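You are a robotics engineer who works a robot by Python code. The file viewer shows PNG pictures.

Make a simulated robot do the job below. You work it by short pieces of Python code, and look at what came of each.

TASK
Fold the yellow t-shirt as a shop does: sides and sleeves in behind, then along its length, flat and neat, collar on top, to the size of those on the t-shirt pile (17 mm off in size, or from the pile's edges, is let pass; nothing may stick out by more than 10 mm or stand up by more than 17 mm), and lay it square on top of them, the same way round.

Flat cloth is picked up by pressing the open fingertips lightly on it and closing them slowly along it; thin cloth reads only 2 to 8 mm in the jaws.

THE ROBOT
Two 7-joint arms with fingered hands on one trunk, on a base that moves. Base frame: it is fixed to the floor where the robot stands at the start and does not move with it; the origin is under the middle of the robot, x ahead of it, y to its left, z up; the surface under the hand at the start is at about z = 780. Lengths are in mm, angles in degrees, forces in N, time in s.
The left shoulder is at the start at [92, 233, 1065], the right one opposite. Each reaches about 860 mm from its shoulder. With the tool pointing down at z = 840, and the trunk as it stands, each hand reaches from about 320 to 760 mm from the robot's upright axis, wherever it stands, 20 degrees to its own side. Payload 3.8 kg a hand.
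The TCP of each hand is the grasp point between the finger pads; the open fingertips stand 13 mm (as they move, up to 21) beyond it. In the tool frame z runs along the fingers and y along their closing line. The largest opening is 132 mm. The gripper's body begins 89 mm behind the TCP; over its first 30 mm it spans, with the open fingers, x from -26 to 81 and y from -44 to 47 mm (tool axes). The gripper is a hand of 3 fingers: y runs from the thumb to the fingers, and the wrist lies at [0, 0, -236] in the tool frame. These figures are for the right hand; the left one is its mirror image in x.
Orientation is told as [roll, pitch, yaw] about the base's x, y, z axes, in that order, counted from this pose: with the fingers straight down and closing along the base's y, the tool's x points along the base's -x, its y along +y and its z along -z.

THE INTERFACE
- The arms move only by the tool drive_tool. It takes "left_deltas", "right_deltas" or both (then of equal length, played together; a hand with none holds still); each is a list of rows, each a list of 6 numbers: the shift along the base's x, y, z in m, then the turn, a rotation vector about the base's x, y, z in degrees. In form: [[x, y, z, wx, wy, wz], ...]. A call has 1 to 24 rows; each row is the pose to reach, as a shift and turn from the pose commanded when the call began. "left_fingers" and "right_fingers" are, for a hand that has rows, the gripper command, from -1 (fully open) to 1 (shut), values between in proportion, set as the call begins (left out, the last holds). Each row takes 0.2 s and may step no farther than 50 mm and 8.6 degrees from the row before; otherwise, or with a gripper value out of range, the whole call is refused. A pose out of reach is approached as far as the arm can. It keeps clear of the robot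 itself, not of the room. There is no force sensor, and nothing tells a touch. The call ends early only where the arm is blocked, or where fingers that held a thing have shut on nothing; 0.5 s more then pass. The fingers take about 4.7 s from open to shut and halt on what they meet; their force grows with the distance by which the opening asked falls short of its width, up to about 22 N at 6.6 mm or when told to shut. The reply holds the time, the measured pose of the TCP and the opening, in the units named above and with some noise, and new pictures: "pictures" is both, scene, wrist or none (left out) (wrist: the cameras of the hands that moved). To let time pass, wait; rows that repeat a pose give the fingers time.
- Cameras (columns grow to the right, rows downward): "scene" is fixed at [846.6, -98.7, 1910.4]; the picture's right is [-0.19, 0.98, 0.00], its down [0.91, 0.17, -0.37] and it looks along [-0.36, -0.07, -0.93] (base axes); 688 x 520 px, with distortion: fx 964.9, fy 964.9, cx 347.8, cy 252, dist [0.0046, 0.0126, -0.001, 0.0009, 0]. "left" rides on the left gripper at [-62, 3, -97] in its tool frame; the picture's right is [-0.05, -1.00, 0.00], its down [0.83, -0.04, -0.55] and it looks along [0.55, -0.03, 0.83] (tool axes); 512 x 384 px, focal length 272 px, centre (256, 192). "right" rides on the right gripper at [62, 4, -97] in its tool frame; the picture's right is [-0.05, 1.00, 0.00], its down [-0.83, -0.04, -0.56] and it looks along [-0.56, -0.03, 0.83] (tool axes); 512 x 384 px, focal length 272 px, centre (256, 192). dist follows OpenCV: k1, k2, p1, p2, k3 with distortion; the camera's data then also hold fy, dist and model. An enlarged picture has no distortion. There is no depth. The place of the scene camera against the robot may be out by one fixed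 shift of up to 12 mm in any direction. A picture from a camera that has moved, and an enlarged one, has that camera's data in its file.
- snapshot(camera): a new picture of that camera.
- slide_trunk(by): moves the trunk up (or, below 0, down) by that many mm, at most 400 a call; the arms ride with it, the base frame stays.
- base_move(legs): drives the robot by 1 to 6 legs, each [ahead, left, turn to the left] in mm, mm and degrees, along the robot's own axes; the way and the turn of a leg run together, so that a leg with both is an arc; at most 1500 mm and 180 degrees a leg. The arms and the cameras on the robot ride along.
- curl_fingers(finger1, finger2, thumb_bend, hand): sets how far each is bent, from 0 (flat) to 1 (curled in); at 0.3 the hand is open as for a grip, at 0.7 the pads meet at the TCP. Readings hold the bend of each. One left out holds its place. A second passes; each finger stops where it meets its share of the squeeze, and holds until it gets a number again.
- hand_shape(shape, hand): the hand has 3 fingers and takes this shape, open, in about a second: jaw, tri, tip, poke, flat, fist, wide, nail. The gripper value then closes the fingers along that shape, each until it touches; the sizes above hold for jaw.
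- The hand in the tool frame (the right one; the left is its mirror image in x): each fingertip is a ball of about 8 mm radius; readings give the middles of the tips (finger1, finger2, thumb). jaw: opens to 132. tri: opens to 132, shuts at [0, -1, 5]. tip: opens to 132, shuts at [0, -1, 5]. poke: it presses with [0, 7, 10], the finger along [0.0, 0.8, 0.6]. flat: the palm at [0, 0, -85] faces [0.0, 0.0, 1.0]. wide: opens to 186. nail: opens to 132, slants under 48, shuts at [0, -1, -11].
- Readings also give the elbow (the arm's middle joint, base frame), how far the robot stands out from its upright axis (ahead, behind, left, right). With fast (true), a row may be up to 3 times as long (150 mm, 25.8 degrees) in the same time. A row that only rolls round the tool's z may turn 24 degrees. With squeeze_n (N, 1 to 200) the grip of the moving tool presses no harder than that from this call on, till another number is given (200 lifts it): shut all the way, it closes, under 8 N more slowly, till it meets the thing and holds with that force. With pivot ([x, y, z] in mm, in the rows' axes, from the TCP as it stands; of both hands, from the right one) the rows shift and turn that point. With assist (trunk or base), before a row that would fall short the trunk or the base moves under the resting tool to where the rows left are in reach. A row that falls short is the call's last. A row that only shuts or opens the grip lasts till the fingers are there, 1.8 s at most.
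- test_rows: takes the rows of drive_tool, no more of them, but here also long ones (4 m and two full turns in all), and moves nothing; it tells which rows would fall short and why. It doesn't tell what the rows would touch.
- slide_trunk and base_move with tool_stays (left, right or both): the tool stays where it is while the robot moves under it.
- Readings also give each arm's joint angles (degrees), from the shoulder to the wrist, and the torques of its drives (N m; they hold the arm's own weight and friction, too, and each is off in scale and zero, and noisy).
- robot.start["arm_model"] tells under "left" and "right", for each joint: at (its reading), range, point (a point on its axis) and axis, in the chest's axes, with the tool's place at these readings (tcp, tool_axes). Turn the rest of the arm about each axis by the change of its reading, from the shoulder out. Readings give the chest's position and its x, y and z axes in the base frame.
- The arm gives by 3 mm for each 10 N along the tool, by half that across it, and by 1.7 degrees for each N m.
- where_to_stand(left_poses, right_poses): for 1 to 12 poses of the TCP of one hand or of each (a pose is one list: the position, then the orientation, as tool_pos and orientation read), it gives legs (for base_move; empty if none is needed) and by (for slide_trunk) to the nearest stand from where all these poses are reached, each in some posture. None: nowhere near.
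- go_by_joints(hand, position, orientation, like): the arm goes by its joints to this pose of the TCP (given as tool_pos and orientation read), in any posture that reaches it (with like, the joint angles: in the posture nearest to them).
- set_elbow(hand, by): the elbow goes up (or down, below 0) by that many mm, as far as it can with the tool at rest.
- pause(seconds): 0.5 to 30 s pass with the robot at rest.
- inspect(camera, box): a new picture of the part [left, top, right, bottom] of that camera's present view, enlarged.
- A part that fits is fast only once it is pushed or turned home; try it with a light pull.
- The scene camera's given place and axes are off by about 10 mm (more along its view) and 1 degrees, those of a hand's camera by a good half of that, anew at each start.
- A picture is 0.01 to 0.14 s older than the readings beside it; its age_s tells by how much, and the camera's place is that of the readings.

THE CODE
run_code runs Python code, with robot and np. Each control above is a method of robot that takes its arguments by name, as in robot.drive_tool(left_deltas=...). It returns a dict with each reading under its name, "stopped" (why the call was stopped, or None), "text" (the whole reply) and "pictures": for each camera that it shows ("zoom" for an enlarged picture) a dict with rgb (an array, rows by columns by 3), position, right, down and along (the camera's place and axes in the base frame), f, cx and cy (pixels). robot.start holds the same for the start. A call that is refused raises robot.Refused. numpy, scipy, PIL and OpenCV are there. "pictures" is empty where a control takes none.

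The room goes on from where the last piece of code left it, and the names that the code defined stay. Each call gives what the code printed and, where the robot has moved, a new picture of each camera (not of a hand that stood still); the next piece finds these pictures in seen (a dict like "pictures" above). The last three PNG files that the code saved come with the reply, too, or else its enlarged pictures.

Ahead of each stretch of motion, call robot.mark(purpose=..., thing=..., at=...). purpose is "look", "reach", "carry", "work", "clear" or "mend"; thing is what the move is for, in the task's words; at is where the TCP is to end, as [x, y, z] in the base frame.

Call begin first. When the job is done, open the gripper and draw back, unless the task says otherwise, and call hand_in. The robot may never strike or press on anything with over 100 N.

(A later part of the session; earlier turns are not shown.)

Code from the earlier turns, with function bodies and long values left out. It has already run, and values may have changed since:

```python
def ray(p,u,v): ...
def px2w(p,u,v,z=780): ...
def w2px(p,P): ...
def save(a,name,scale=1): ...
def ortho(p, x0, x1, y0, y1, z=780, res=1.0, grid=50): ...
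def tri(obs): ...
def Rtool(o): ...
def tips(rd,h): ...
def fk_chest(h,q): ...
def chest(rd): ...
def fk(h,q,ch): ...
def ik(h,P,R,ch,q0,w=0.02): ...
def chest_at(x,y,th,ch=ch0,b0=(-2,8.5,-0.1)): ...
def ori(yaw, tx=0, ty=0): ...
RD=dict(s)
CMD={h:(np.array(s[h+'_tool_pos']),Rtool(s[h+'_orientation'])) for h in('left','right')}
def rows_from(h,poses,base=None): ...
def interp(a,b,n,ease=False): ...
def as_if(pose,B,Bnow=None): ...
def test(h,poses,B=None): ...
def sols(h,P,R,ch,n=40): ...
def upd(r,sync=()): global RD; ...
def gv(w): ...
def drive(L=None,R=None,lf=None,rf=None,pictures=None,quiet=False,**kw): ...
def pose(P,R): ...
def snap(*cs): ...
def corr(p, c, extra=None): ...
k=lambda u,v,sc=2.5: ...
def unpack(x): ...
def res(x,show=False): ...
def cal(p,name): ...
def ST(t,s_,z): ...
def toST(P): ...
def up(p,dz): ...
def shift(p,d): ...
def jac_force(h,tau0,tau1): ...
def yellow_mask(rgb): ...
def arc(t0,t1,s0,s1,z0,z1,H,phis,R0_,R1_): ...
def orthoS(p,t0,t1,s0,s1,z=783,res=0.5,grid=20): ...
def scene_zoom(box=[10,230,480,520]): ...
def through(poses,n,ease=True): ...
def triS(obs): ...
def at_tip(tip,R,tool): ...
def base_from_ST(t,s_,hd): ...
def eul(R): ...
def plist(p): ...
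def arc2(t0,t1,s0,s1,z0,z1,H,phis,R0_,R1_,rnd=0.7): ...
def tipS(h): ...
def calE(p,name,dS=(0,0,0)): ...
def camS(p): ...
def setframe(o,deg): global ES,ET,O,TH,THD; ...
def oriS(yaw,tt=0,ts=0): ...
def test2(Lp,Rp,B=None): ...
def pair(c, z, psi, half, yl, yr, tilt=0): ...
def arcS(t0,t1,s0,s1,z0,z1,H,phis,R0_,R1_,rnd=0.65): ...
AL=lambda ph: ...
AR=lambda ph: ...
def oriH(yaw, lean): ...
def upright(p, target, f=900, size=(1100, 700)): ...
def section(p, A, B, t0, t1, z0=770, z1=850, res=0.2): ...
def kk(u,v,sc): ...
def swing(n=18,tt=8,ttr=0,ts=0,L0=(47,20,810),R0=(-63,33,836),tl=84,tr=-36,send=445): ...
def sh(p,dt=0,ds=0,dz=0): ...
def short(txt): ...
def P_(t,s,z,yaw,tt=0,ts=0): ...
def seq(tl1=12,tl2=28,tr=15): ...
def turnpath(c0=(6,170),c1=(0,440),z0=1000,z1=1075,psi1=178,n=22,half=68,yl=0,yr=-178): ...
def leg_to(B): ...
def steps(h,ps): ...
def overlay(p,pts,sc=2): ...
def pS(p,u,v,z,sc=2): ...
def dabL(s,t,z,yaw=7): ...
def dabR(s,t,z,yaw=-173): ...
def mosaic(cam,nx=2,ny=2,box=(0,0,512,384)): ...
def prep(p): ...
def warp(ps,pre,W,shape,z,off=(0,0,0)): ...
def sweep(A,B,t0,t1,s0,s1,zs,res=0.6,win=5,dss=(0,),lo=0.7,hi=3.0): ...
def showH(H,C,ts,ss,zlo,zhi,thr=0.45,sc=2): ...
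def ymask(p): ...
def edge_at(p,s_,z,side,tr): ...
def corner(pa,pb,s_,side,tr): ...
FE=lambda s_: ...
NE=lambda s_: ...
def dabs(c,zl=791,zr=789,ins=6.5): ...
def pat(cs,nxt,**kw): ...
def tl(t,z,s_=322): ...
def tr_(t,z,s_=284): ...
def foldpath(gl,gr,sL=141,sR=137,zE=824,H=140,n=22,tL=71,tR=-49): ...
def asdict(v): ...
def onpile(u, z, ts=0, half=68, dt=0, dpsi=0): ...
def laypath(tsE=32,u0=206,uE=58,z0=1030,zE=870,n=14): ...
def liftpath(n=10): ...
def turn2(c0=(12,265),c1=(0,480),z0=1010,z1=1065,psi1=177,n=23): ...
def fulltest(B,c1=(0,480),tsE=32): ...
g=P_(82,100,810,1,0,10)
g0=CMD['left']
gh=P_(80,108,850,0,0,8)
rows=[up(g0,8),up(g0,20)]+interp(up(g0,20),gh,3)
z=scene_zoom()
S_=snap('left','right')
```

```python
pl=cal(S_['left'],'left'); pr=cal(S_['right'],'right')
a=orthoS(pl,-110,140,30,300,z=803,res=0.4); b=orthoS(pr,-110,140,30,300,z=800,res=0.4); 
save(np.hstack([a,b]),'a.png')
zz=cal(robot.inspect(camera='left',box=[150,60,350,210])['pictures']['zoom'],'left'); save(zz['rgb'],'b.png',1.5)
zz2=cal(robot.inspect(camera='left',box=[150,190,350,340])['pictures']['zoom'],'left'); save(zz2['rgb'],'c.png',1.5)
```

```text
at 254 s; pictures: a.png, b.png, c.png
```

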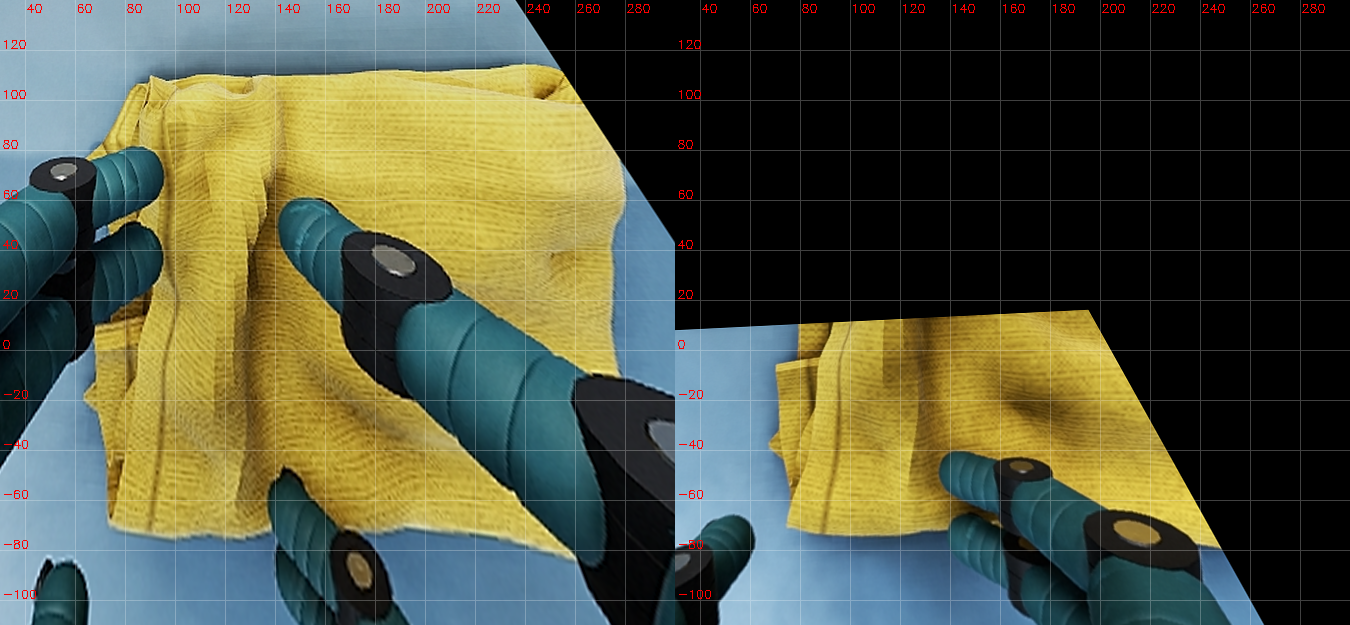

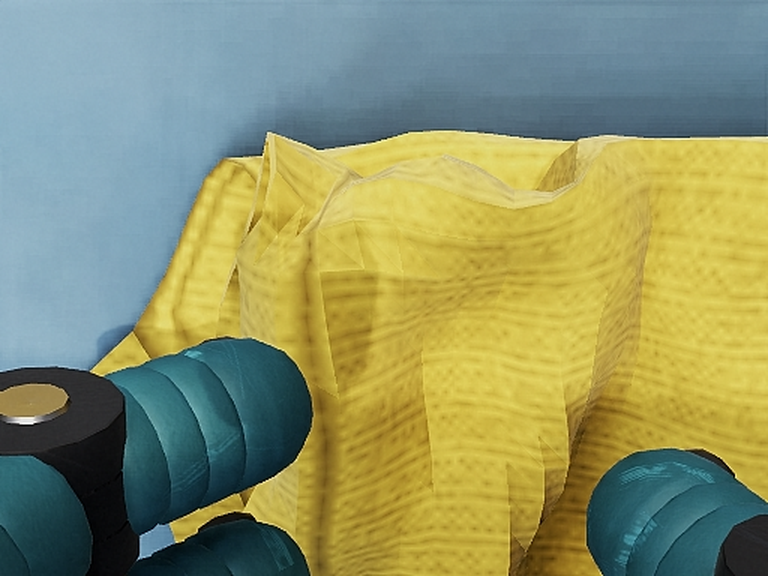

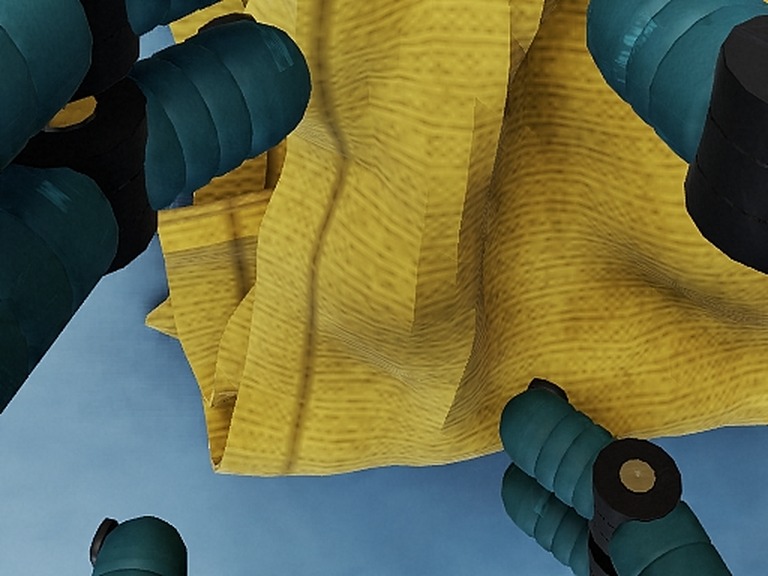

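```python
def gpose(t_in,s_in,z_in,w,yaw,ts,inner):
    # pose with the middle of the inner tip(s) at (t_in,s_in,z_in); inner=-1 thumb, +1 fingers
    R=oriS(yaw,0,ts); tool=[0,inner*(w/2+8.3),4.5 if inner<0 else 5.2]
    return at_tip(ST(t_in,s_in,z_in),R,tool)
def outer(p,w,inner):
    X=p[0]+p[1]@np.array([0,-inner*(w/2+8.3),5.0]); return np.r_[toST(X),X[2]].round(1)
wl,wr=57,62
gl3=gpose(83,148,800,wl,0,7,-1); gr3=gpose(-52,148,797,wr,-176,6,1)
cl3=gpose(83,148,800,12,0,14,-1); cr3=gpose(-52,148,797,12,-176,13,1)
for p,w,i in((gl3,wl,-1),(gr3,wr,1),(cl3,12,-1),(cr3,12,1)): print(np.r_[toST(p[0]),p[0][2]].round(1),outer(p,w,i))
print(test2([up(gl3,22),gl3,cl3,up(cl3,30)],[up(gr3,22),gr3,cr3,up(cr3,30)]))
print(RD['right_joint angles'],RD['left_joint angles'])
print([ (j['range']) for j in robot.start['arm_model']['right']['joints']] if 'joints' in robot.start['arm_model']['right'] else robot.start['arm_model']['right'].keys())
```

```text
[ 83.  110.9 800. ] [ 83.   75.  790.5]
[-54.7 108.5 798.1] [-57.5  70.  789. ]
[ 83.  133.  800.9] [ 83.  120.4 792.6]
[-53.  132.9 798.9] [-54.  120.2 790.8]
every row is in reach
[111.9, -5.6, -76.6, 60.1, 85.0, -81.1, 163.9] [95.0, 78.5, -78.5, 100.4, -81.3, 71.6, -39.0]
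dict_keys(['at', 'range', 'point', 'axis', 'slides', 'tcp', 'tool_axes'])
at 254 s; pictures: scene
```

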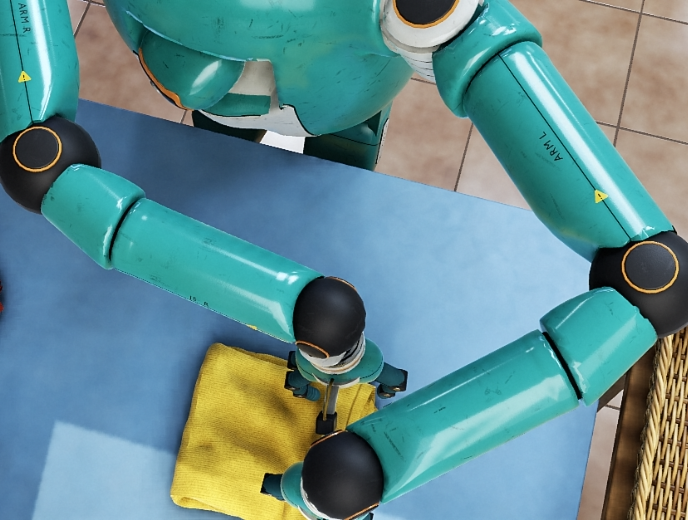

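```python
print(RD['time_s'],tipS('left'),tipS('right'),RD['robot x, y, heading'])
print(robot.start['arm_model']['right']['range']); print(robot.start['arm_model']['left']['range'])
def liftpath(n=10):
    Lp=[];Rp=[]
    for i in range(1,n+1):
        v=i/n; ph=v*np.pi/2
        fs=0.45*v+0.55*(1-np.cos(ph)); fz=0.45*v+0.55*np.sin(ph)
        Lp.append(P_(83,133+(265-133)*fs,801+(1010-801)*fz,0,0,14*(1-v))); Rp.append(P_(-53,133+(265-133)*fs,799+(1010-799)*fz,-176,0,13*(1-v)))
    return Lp,Rp
def fulltest(B,c1=(-18,520),tsE=32,ts0=0):
    Ll,Rl_=liftpath(2); Lt,Rt=turn2(c0=(15,265),c1=c1,n=8)
    a,b=onpile(206,1065,ts0); La,Ra=laypath(tsE=tsE,n=5)
    La=[a]+La; Ra=[b]+Ra
    a,b=onpile(15,852,5); La.append(a); Ra.append(b)
    return short(test2([gl3,cl3]+Ll+Lt+[as_if(p,B) for p in La],[gr3,cr3]+Rl_+Rt+[as_if(p,B) for p in Ra]))
Bp=base_from_ST(-485,530,-10); print(Bp)
for tsE in (32,45,55): print(tsE,fulltest(Bp,tsE=tsE))
```

```text
254.0 [array([ 92.,  86., 842.]), array([ 68.,  85., 841.]), array([ 81., 132., 850.])] [array([-43., 142., 817.]), array([-66., 144., 817.]), array([-63.,  63., 825.])] [173.0, -350.1, -10.1]
[[-66.0, 170.0], [-23.0, 147.0], [-147.0, 147.0], [2.0, 144.0], [-164.0, 164.0], [-115.0, 115.0], [-172.0, 172.0]]
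[[-66.0, 170.0], [-23.0, 147.0], [-147.0, 147.0], [2.0, 144.0], [-164.0, 164.0], [-115.0, 115.0], [-172.0, 172.0]]
(np.float64(156.00887537909287), np.float64(-579.8044889025643), -10)
32 every row is in reach
45 every row is in reach
55 right hand would fall short: row 18 (row 18: the arm is stretched; short by 6.0 mm and 1.0 degrees; another posture of the arm reaches the last pose; )
at 254 s; pictures: scene
```

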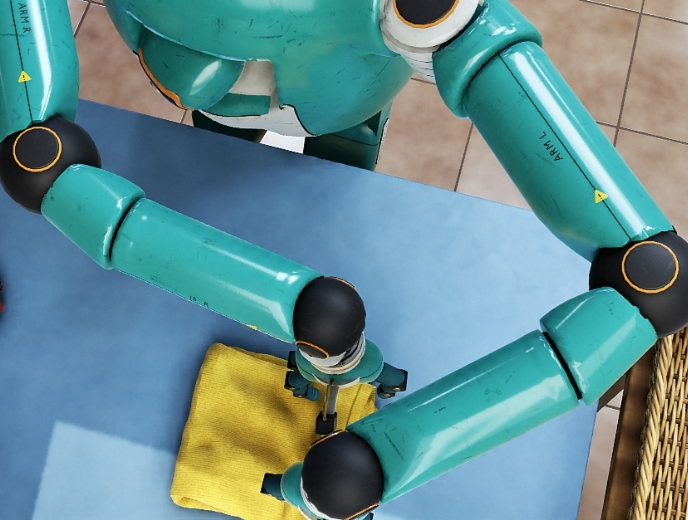

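```python
wr=RD['right_grip_width']; print(wr)
gr3=gpose(-52,149,797,wr,-176,6,1); cr3=gpose(-52,149,797,12,-176,13,1)
gl3=gpose(83,149,800,58,0,7,-1); cl3=gpose(83,149,800,12,0,14,-1)
Lp=interp(CMD['left'],up(gl3,24),6,True); Rp=interp(CMD['right'],up(gr3,22),6,True)
print(steps('left',Lp),steps('right',Rp)); tx=test2(Lp,Rp); print(tx)
if 'every row' in tx:
    robot.mark(purpose='reach',thing='open end of the folded yellow t-shirt',at=gl3[0].round().tolist())
    r=drive(L=Lp,R=Rp,lf=gv(58))
    print(tipS('left'),tipS('right'))
    S_=snap('left','right'); pl=cal(S_['left'],'left'); pr=cal(S_['right'],'right')
    tl=[np.r_[p[:2],z_] for p,z_ in zip(tipS('left'),(788,788,797))]; tr_=[np.r_[p[:2],z_] for p,z_ in zip(tipS('right'),(797,797,788))]
    save(overlay(pl,tl+tr_),'b.png'); save(overlay(pr,tr_),'c.png')
```

```text
63.7
(np.float64(5.3929205471987105), np.float64(0.2037037037037032)) (np.float64(1.722410845417064), np.float64(2.277364643447162))
every row is in reach
left t 255.7 pos [731.6, -172.2, 823.5] err [-0.3  0.  -0.4] ori [-6.9, 0.1, -1.2] w 57.5 tips [[-11.7, 37.2, 5.2], [11.7, 35.4, 4.7], [-0.1, -37.4, 3.6]] 
   q [93.1, 75.9, -79.5, 99.0, -83.9, 69.8, -38.2] tau [7.65, 8.0, 5.68, 1.8, 0.18, -0.1, -0.01]
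right t 255.7 pos [593.4, -166.4, 820.3] err [-0.8  0.4  0.3] ori [6.0, -0.6, -177.1] w 63.7 tips [[11.9, 40.2, 5.0], [-11.6, 40.3, 4.5], [0.0, -40.7, 4.0]] 
   q [115.8, -15.8, -78.1, 42.1, 86.5, -89.2, 158.7] tau [17.37, 7.18, 4.22, 0.26, -0.08, -0.07, 0.05]
[array([ 94.,  75., 814.]), array([ 71.,  77., 815.]), array([ 83., 149., 824.])] [array([-41., 148., 819.]), array([-64., 150., 820.]), array([-59.,  68., 812.])]
at 256 s; pictures: scene, right, left, b.png, c.png
```

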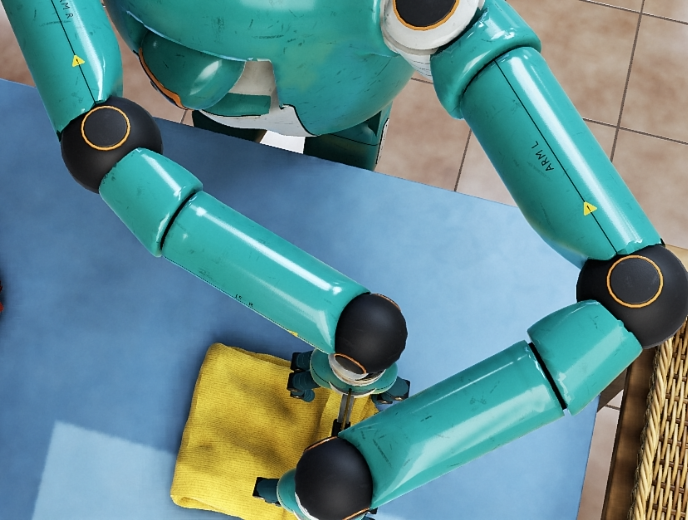

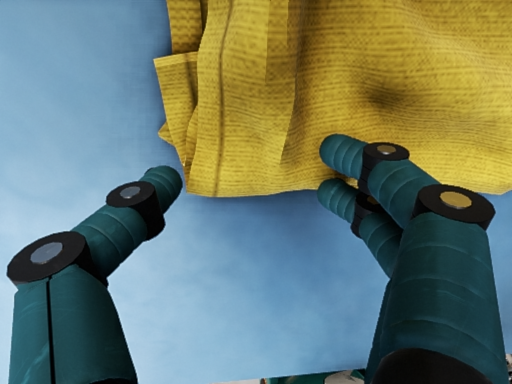

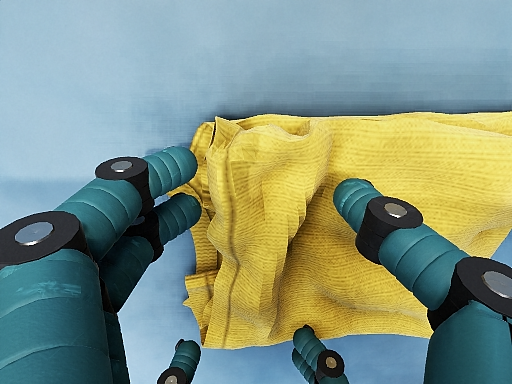

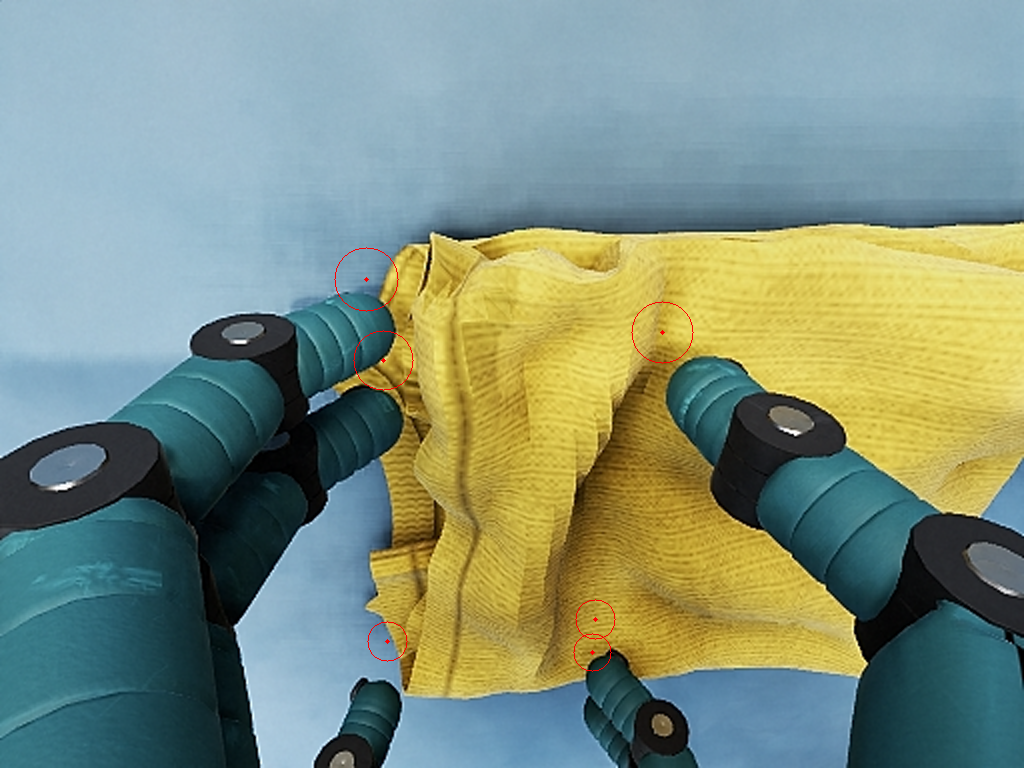

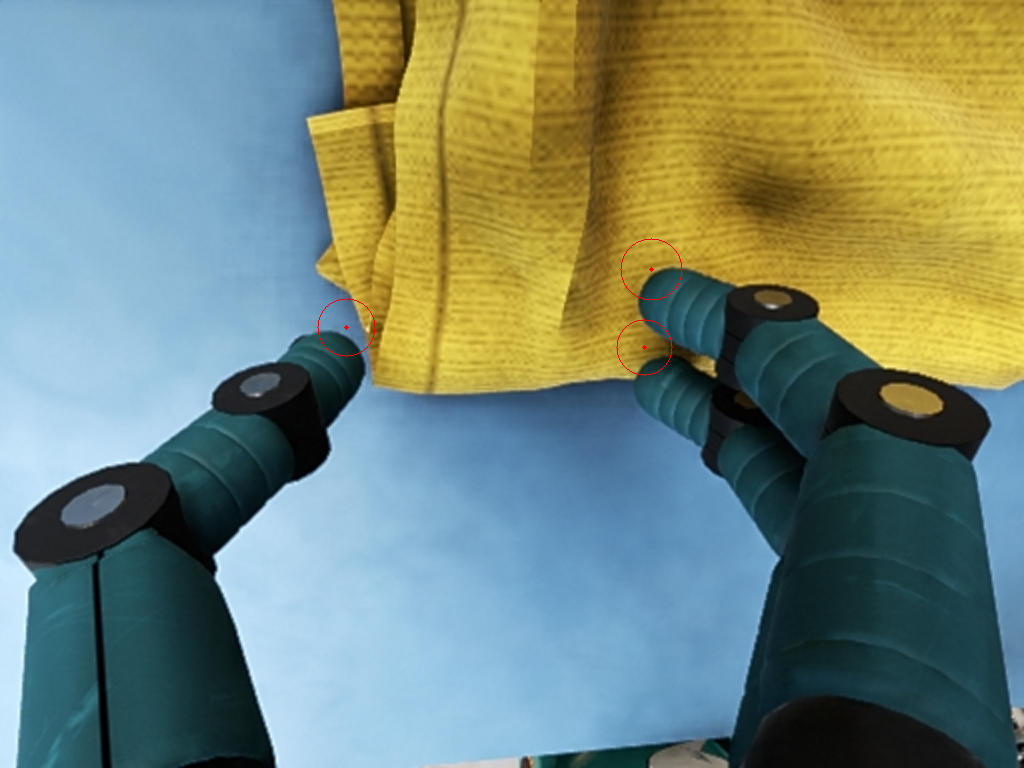

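```python
gr3=gpose(-50,151,797,wr,-176,6,1); cr3=gpose(-50,151,797,12,-176,13,1)
gl3=gpose(83,150,800,57.5,0,7,-1); cl3=gpose(83,150,800,12,0,14,-1)
Lp=[up(gl3,16),up(gl3,9),up(gl3,4),up(gl3,1.5)]; Rp=[up(gr3,16),up(gr3,9),up(gr3,4),up(gr3,1.5)]
tx=test2(Lp,Rp); print(tx)
def look2(sc=2):
    global S_,pl,pr
    S_=snap('left','right'); pl=cal(S_['left'],'left'); pr=cal(S_['right'],'right')
    save(pl['rgb'],'b.png',sc); save(pr['rgb'],'c.png',sc)
    print([np.r_[toST(p),p[2]].round(1).tolist() for p in tips(RD,'left')],[np.r_[toST(p),p[2]].round(1).tolist() for p in tips(RD,'right')])
if 'every row' in tx:
    r=drive(L=Lp,R=Rp); look2()
```

```text
every row is in reach
left t 256.8 pos [731.5, -173.4, 801.6] err [-0.4  0.1  0.1] ori [-7.0, 0.1, -1.2] w 57.7 tips [[-11.7, 37.2, 5.2], [11.7, 35.4, 4.7], [-0.1, -37.4, 3.6]] 
   q [91.1, 74.5, -80.1, 98.0, -85.6, 67.7, -38.2] tau [7.79, 9.05, 5.36, 1.82, 0.03, -0.07, -0.08]
right t 256.8 pos [595.9, -168.9, 800.0] err [-0.3 -0.1  0.5] ori [6.0, -0.6, -177.1] w 63.7 tips [[11.9, 40.2, 5.0], [-11.6, 40.3, 4.5], [0.0, -40.7, 4.0]] 
   q [113.6, -16.7, -79.3, 40.4, 85.2, -87.6, 157.6] tau [16.13, 5.06, 3.72, -0.63, -0.06, -0.03, 0.0]
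[[94.3, 76.4, 791.9], [70.9, 78.0, 792.6], [82.6, 150.2, 802.6]] [[-38.4, 150.3, 799.1], [-61.8, 152.0, 799.9], [-56.0, 70.8, 791.8]]
at 257 s; pictures: scene, right, left, b.png, c.png
```

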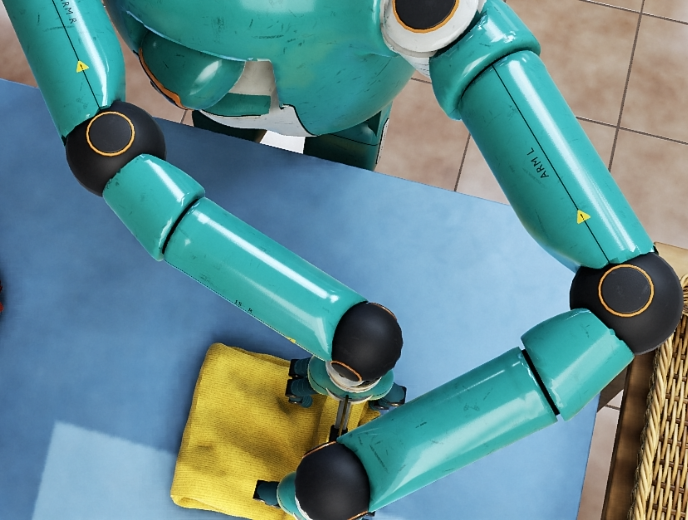

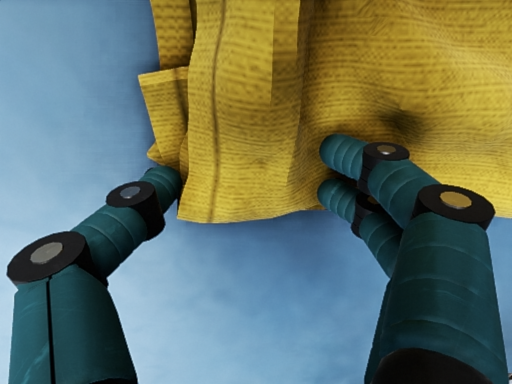

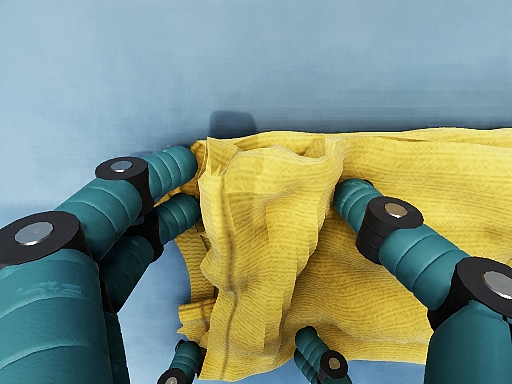

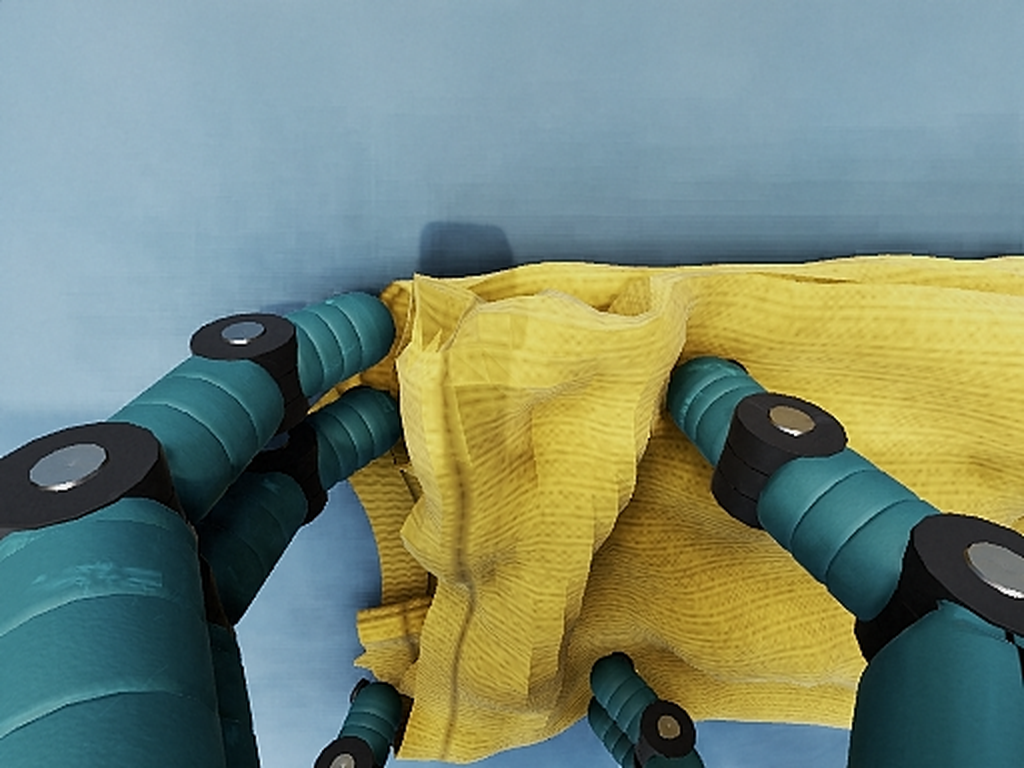

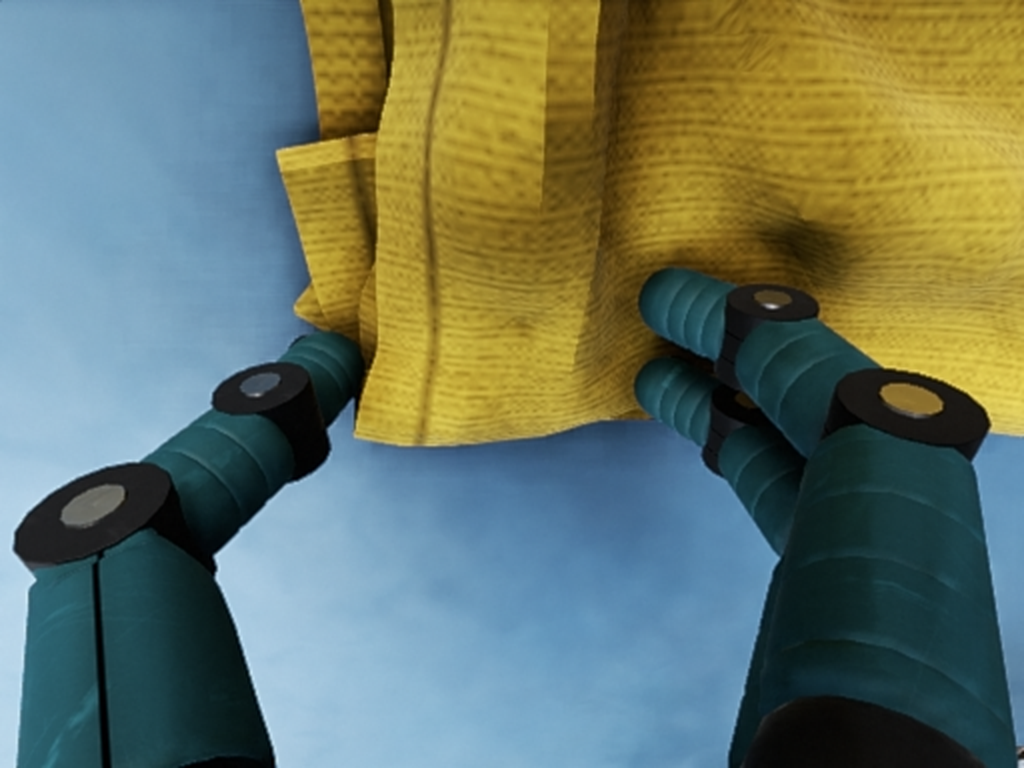

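```python
r=drive(L=[up(gl3,-1.2)],R=[up(gr3,-1.5)]); look2()
```

```text
left t 257.4 pos [731.8, -173.6, 800.7] err [-0.1 -0.1  1.9] ori [-6.9, 0.0, -1.2] w 57.7 tips [[-11.7, 37.2, 5.2], [11.7, 35.4, 4.7], [-0.1, -37.4, 3.6]] 
   q [91.0, 74.4, -80.1, 97.9, -85.7, 67.6, -38.2] tau [7.27, 7.95, 5.2, 1.45, 0.01, -0.02, -0.01]
right t 257.4 pos [595.8, -169.1, 797.3] err [-0.4 -0.3  0.8] ori [6.0, -0.5, -177.1] w 63.7 tips [[11.9, 40.2, 5.0], [-11.6, 40.3, 4.5], [0.0, -40.7, 4.0]] 
   q [113.3, -16.9, -79.4, 40.2, 84.9, -87.4, 157.5] tau [14.55, 4.84, 3.2, -0.53, 0.03, -0.06, -0.06]
[[94.7, 76.5, 791.1], [71.2, 78.2, 791.8], [82.9, 150.4, 801.6]] [[-38.5, 150.5, 796.4], [-61.9, 152.2, 797.1], [-56.0, 71.0, 789.1]]
at 257 s; pictures: scene, b.png, c.png
```

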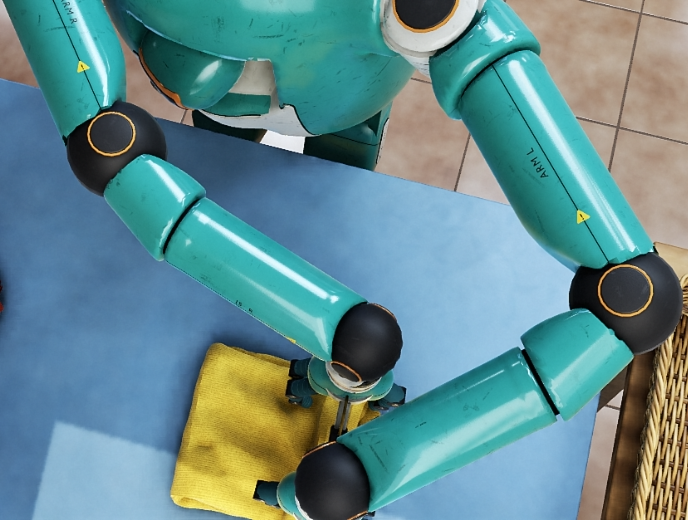

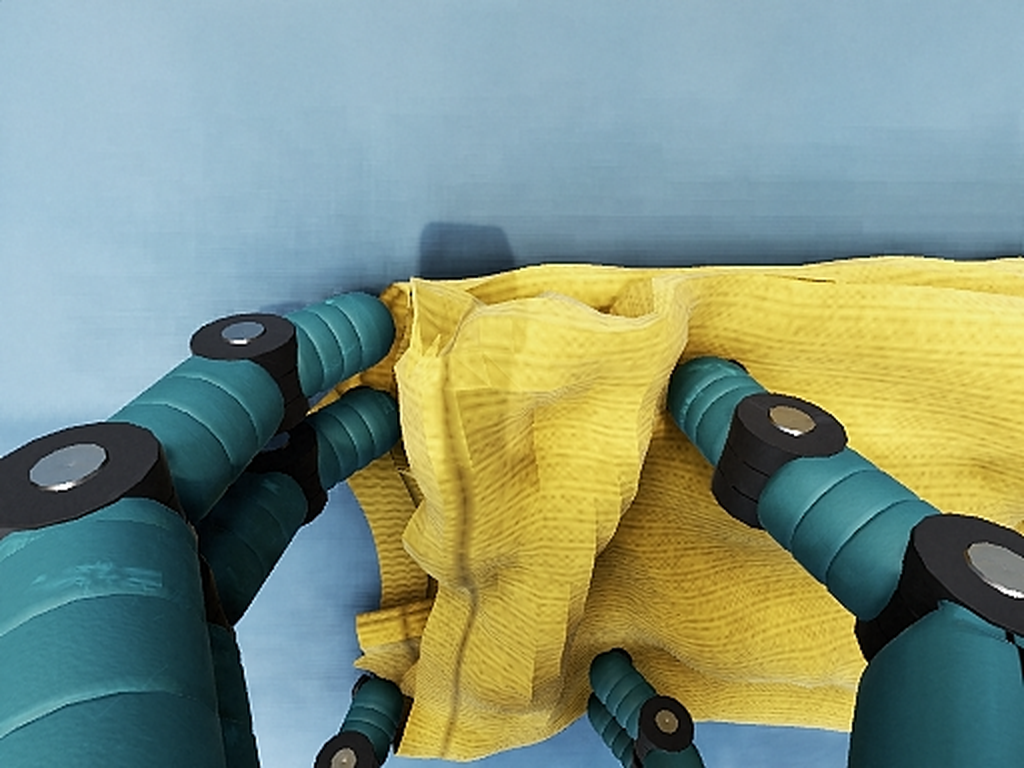

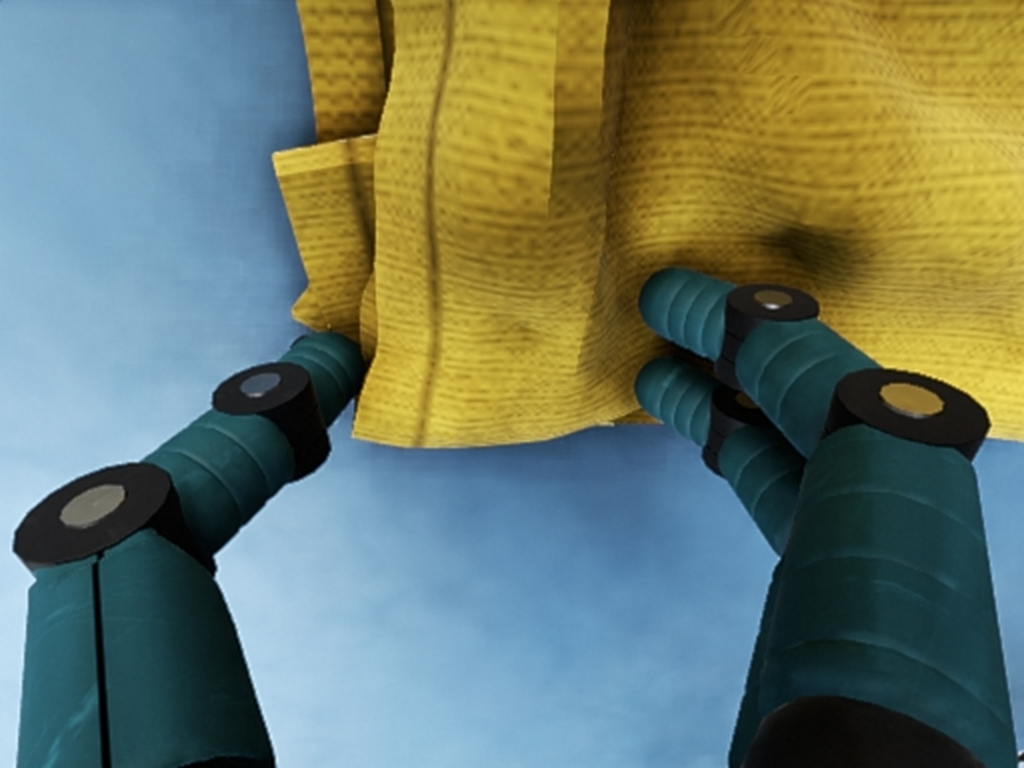

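```python
def closing(t_in,s_in,z_in,dz,w0,w1,yaw,inner,n,tsmax=15):
    out=[]
    for i in range(1,n+1):
        w=max(w1,w0-28*0.2*i); ts=min(tsmax,np.degrees(np.arcsin(dz/(w+16.6))))
        out.append(gpose(t_in,s_in,z_in,w,yaw,ts,inner))
    return out
r=drive(R=[up(gr3,-2.7)])
Lp=closing(83,150,799.0,9.0,57.7,30,0,-1,6); Rp=closing(-50,151,794.4,8.0,63.7,30,-176,1,6)
print(steps('left',Lp),steps('right',Rp)); tx=test2(Lp,Rp); print(tx)
if 'every row' in tx:
    robot.mark(purpose='reach',thing='open end of the folded yellow t-shirt',at=cl3[0].round().tolist())
    r=drive(L=Lp,R=Rp,lf=gv(30),rf=gv(30),squeeze_n=9); look2()
```

```text
right t 257.8 pos [595.8, -169.1, 797.0] err [-0.4 -0.3  1.7] ori [5.9, -0.5, -177.1] w 63.7 tips [[11.9, 40.2, 5.0], [-11.6, 40.3, 4.5], [0.0, -40.7, 4.0]] 
   q [113.2, -16.9, -79.4, 40.2, 84.9, -87.3, 157.5] tau [14.55, 4.63, 3.34, -0.49, 0.06, -0.15, -0.06]
(np.float64(2.7742233861646746), np.float64(1.1495152609583283)) (np.float64(2.7971642289250855), np.float64(1.065058632834039))
every row is in reach
left t 259.5 pos [731.0, -186.8, 799.6] err [-0.7  0.3  0.7] ori [-11.2, 0.0, -1.1] w 24.4 tips [[-12.1, 18.8, 5.4], [11.7, 18.8, 3.7], [-0.4, -17.5, 3.4]] 
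   q [89.3, 74.6, -78.6, 97.8, -83.4, 64.5, -39.8] tau [7.76, 9.26, 5.39, 2.08, 0.04, -0.1, -0.01]
right t 259.5 pos [596.6, -184.9, 796.5] err [-0.4  0.5  1. ] ori [9.9, -0.6, -177.1] w 25.7 tips [[12.0, 18.3, 3.7], [-12.1, 19.0, 5.0], [0.2, -17.4, 1.8]] 
   q [113.5, -17.0, -80.5, 39.8, 84.5, -90.3, 157.4] tau [15.33, 5.5, 2.98, -0.19, 0.06, -0.3, -0.01]
[[94.4, 108.6, 790.7], [70.6, 108.3, 792.3], [82.7, 143.9, 799.7]] [[-38.8, 144.5, 795.9], [-62.8, 147.1, 795.0], [-53.1, 109.9, 791.7]]
at 259 s; pictures: scene, right, left, b.png, c.png
```

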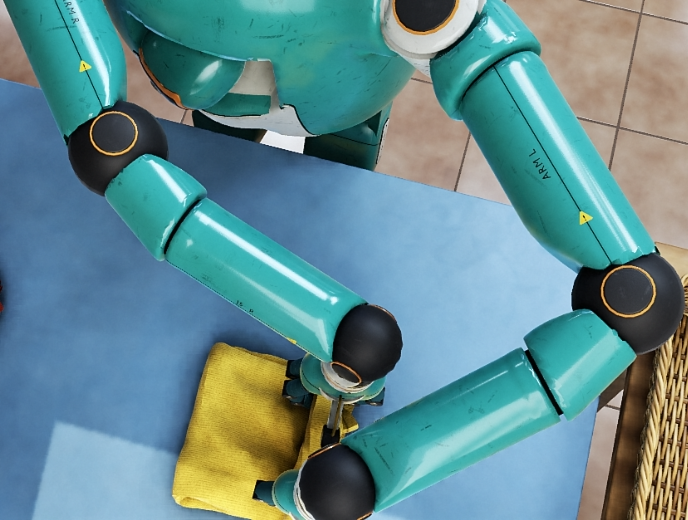

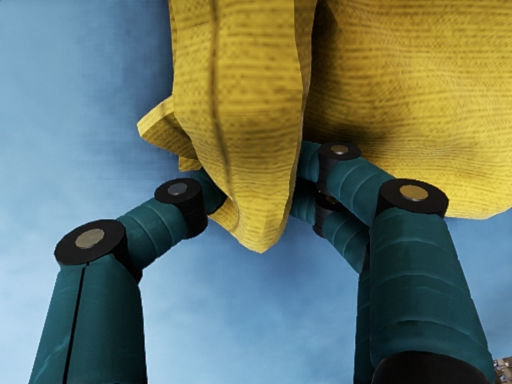

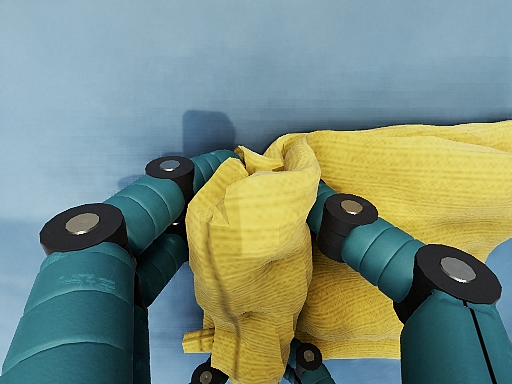

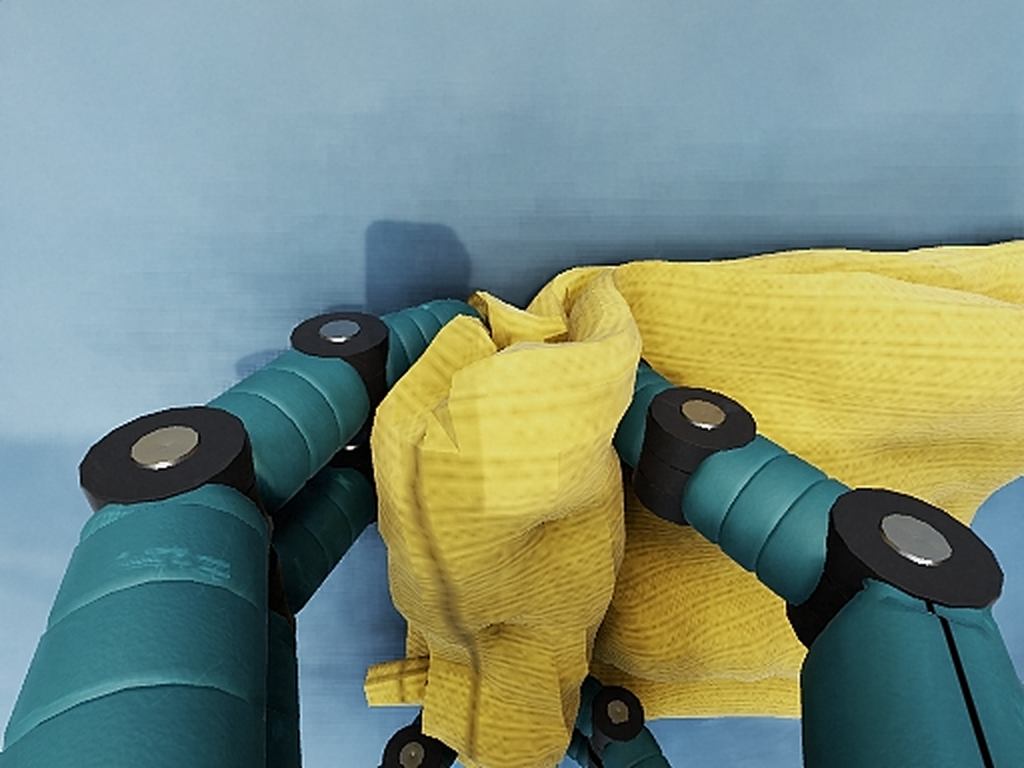

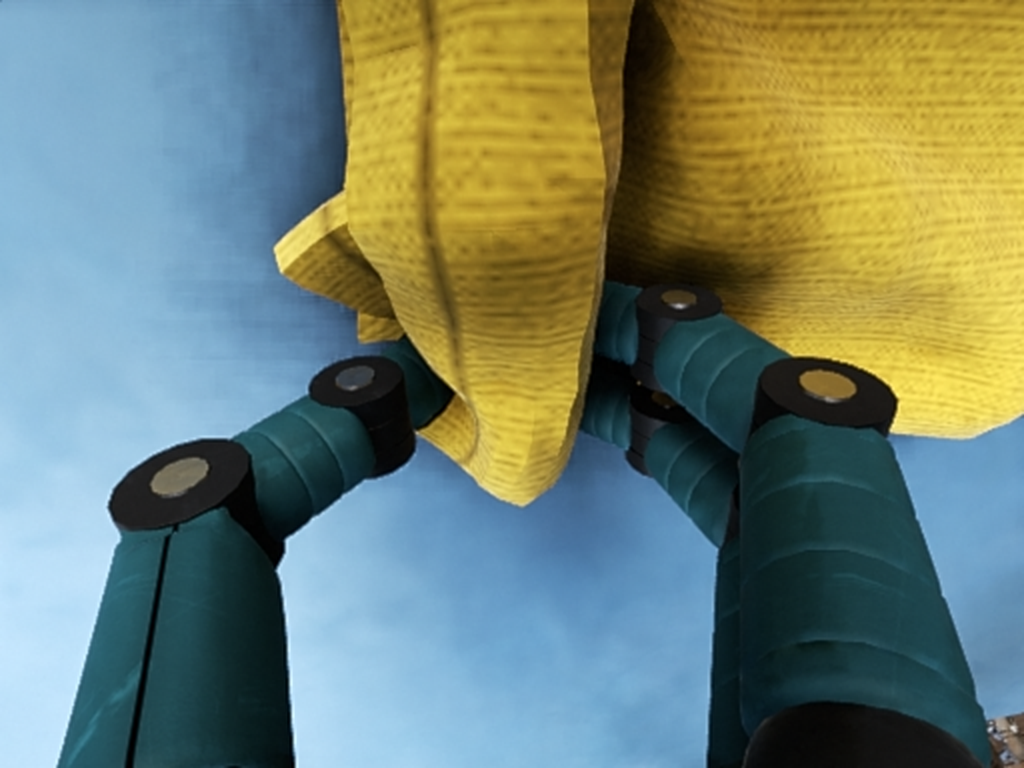

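```python
a=CMD['left']; b=CMD['right']
sa=toST(a[0]); sb=toST(b[0]); print(sa,a[0][2],sb,b[0][2])
cl3=P_(sa[0],sa[1]+5,a[0][2]+0.5,0,0,13); cr3=P_(sb[0]+0.3,sb[1]+5,b[0][2]+0.5,-176,0,12)
Lp=interp(a,cl3,3)+[cl3]*3; Rp=interp(b,cr3,3)+[cr3]*3
tx=test2(Lp,Rp); print(tx)
if 'every row' in tx:
    r=drive(L=Lp,R=Rp,lf=1,rf=1,squeeze_n=9); look2(); print(r['text'][:600])
```

```text
[ 83.         126.26958024] 798.9152765970009 [-51.62881366 127.16040989] 795.5328765411315
every row is in reach
left t 260.9 pos [731.5, -191.6, 799.7] err [-0.1  0.5  0.3] ori [-13.1, 0.1, -1.2] w 15.9 tips [[-11.7, 14.1, 3.9], [11.7, 13.0, 3.5], [0.6, -11.7, 2.1]] 
   q [88.6, 74.7, -77.9, 97.6, -82.2, 63.3, -40.9] tau [7.7, 9.39, 5.45, 2.0, 0.1, -0.17, -0.05]
right t 260.9 pos [596.6, -189.5, 796.8] err [-0.6  0.9  0.8] ori [11.9, -0.5, -177.2] w 18.2 tips [[11.9, 13.5, 3.8], [-12.8, 13.6, 4.5], [0.5, -12.9, 2.4]] 
   q [113.9, -18.1, -81.0, 38.1, 84.3, -91.7, 156.9] tau [14.93, 5.38, 3.04, -0.55, 0.06, -0.44, -0.01]
[[94.6, 118.0, 792.7], [71.2, 118.9, 793.4], [82.3, 142.7, 800.3]] [[-39.2, 144.5, 795.8], [-63.8, 146.4, 795.3], [-52.4, 119.2, 791.8]]
time_s: 260.9
left_tool_pos: [731.5, -191.6, 799.7]
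left_orientation: [-13.1, 0.1, -1.2]
left_grip_width: 15.9
left_shape: jaw
left_bend: [0.67, 0.67, 0.66]
left_fingertips: [[-11.7, 14.1, 3.9], [11.7, 13.0, 3.5], [0.6, -11.7, 2.1]]
left_joint angles: [88.6, 74.7, -77.9, 97.6, -82.2, 63.3, -40.9]
left_joint torques: [7.7, 9.39, 5.45, 2.0, 0.1, -0.17, -0.05]
left_elbow: [540.0, 74.1, 1115.9]
right_tool_pos: [596.6, -189.5, 796.8]
right_orientation: [11.9, -0.5, -177.2]
right_grip_width: 18.2
right_shape: jaw
right_bend: [0.67, 0.67, 0.65]
right_fingertips: [[11.9, 13.5, 3.8], [-12.8, 13.6, 4.5]
at 261 s; pictures: scene, right, left, b.png, c.png
```

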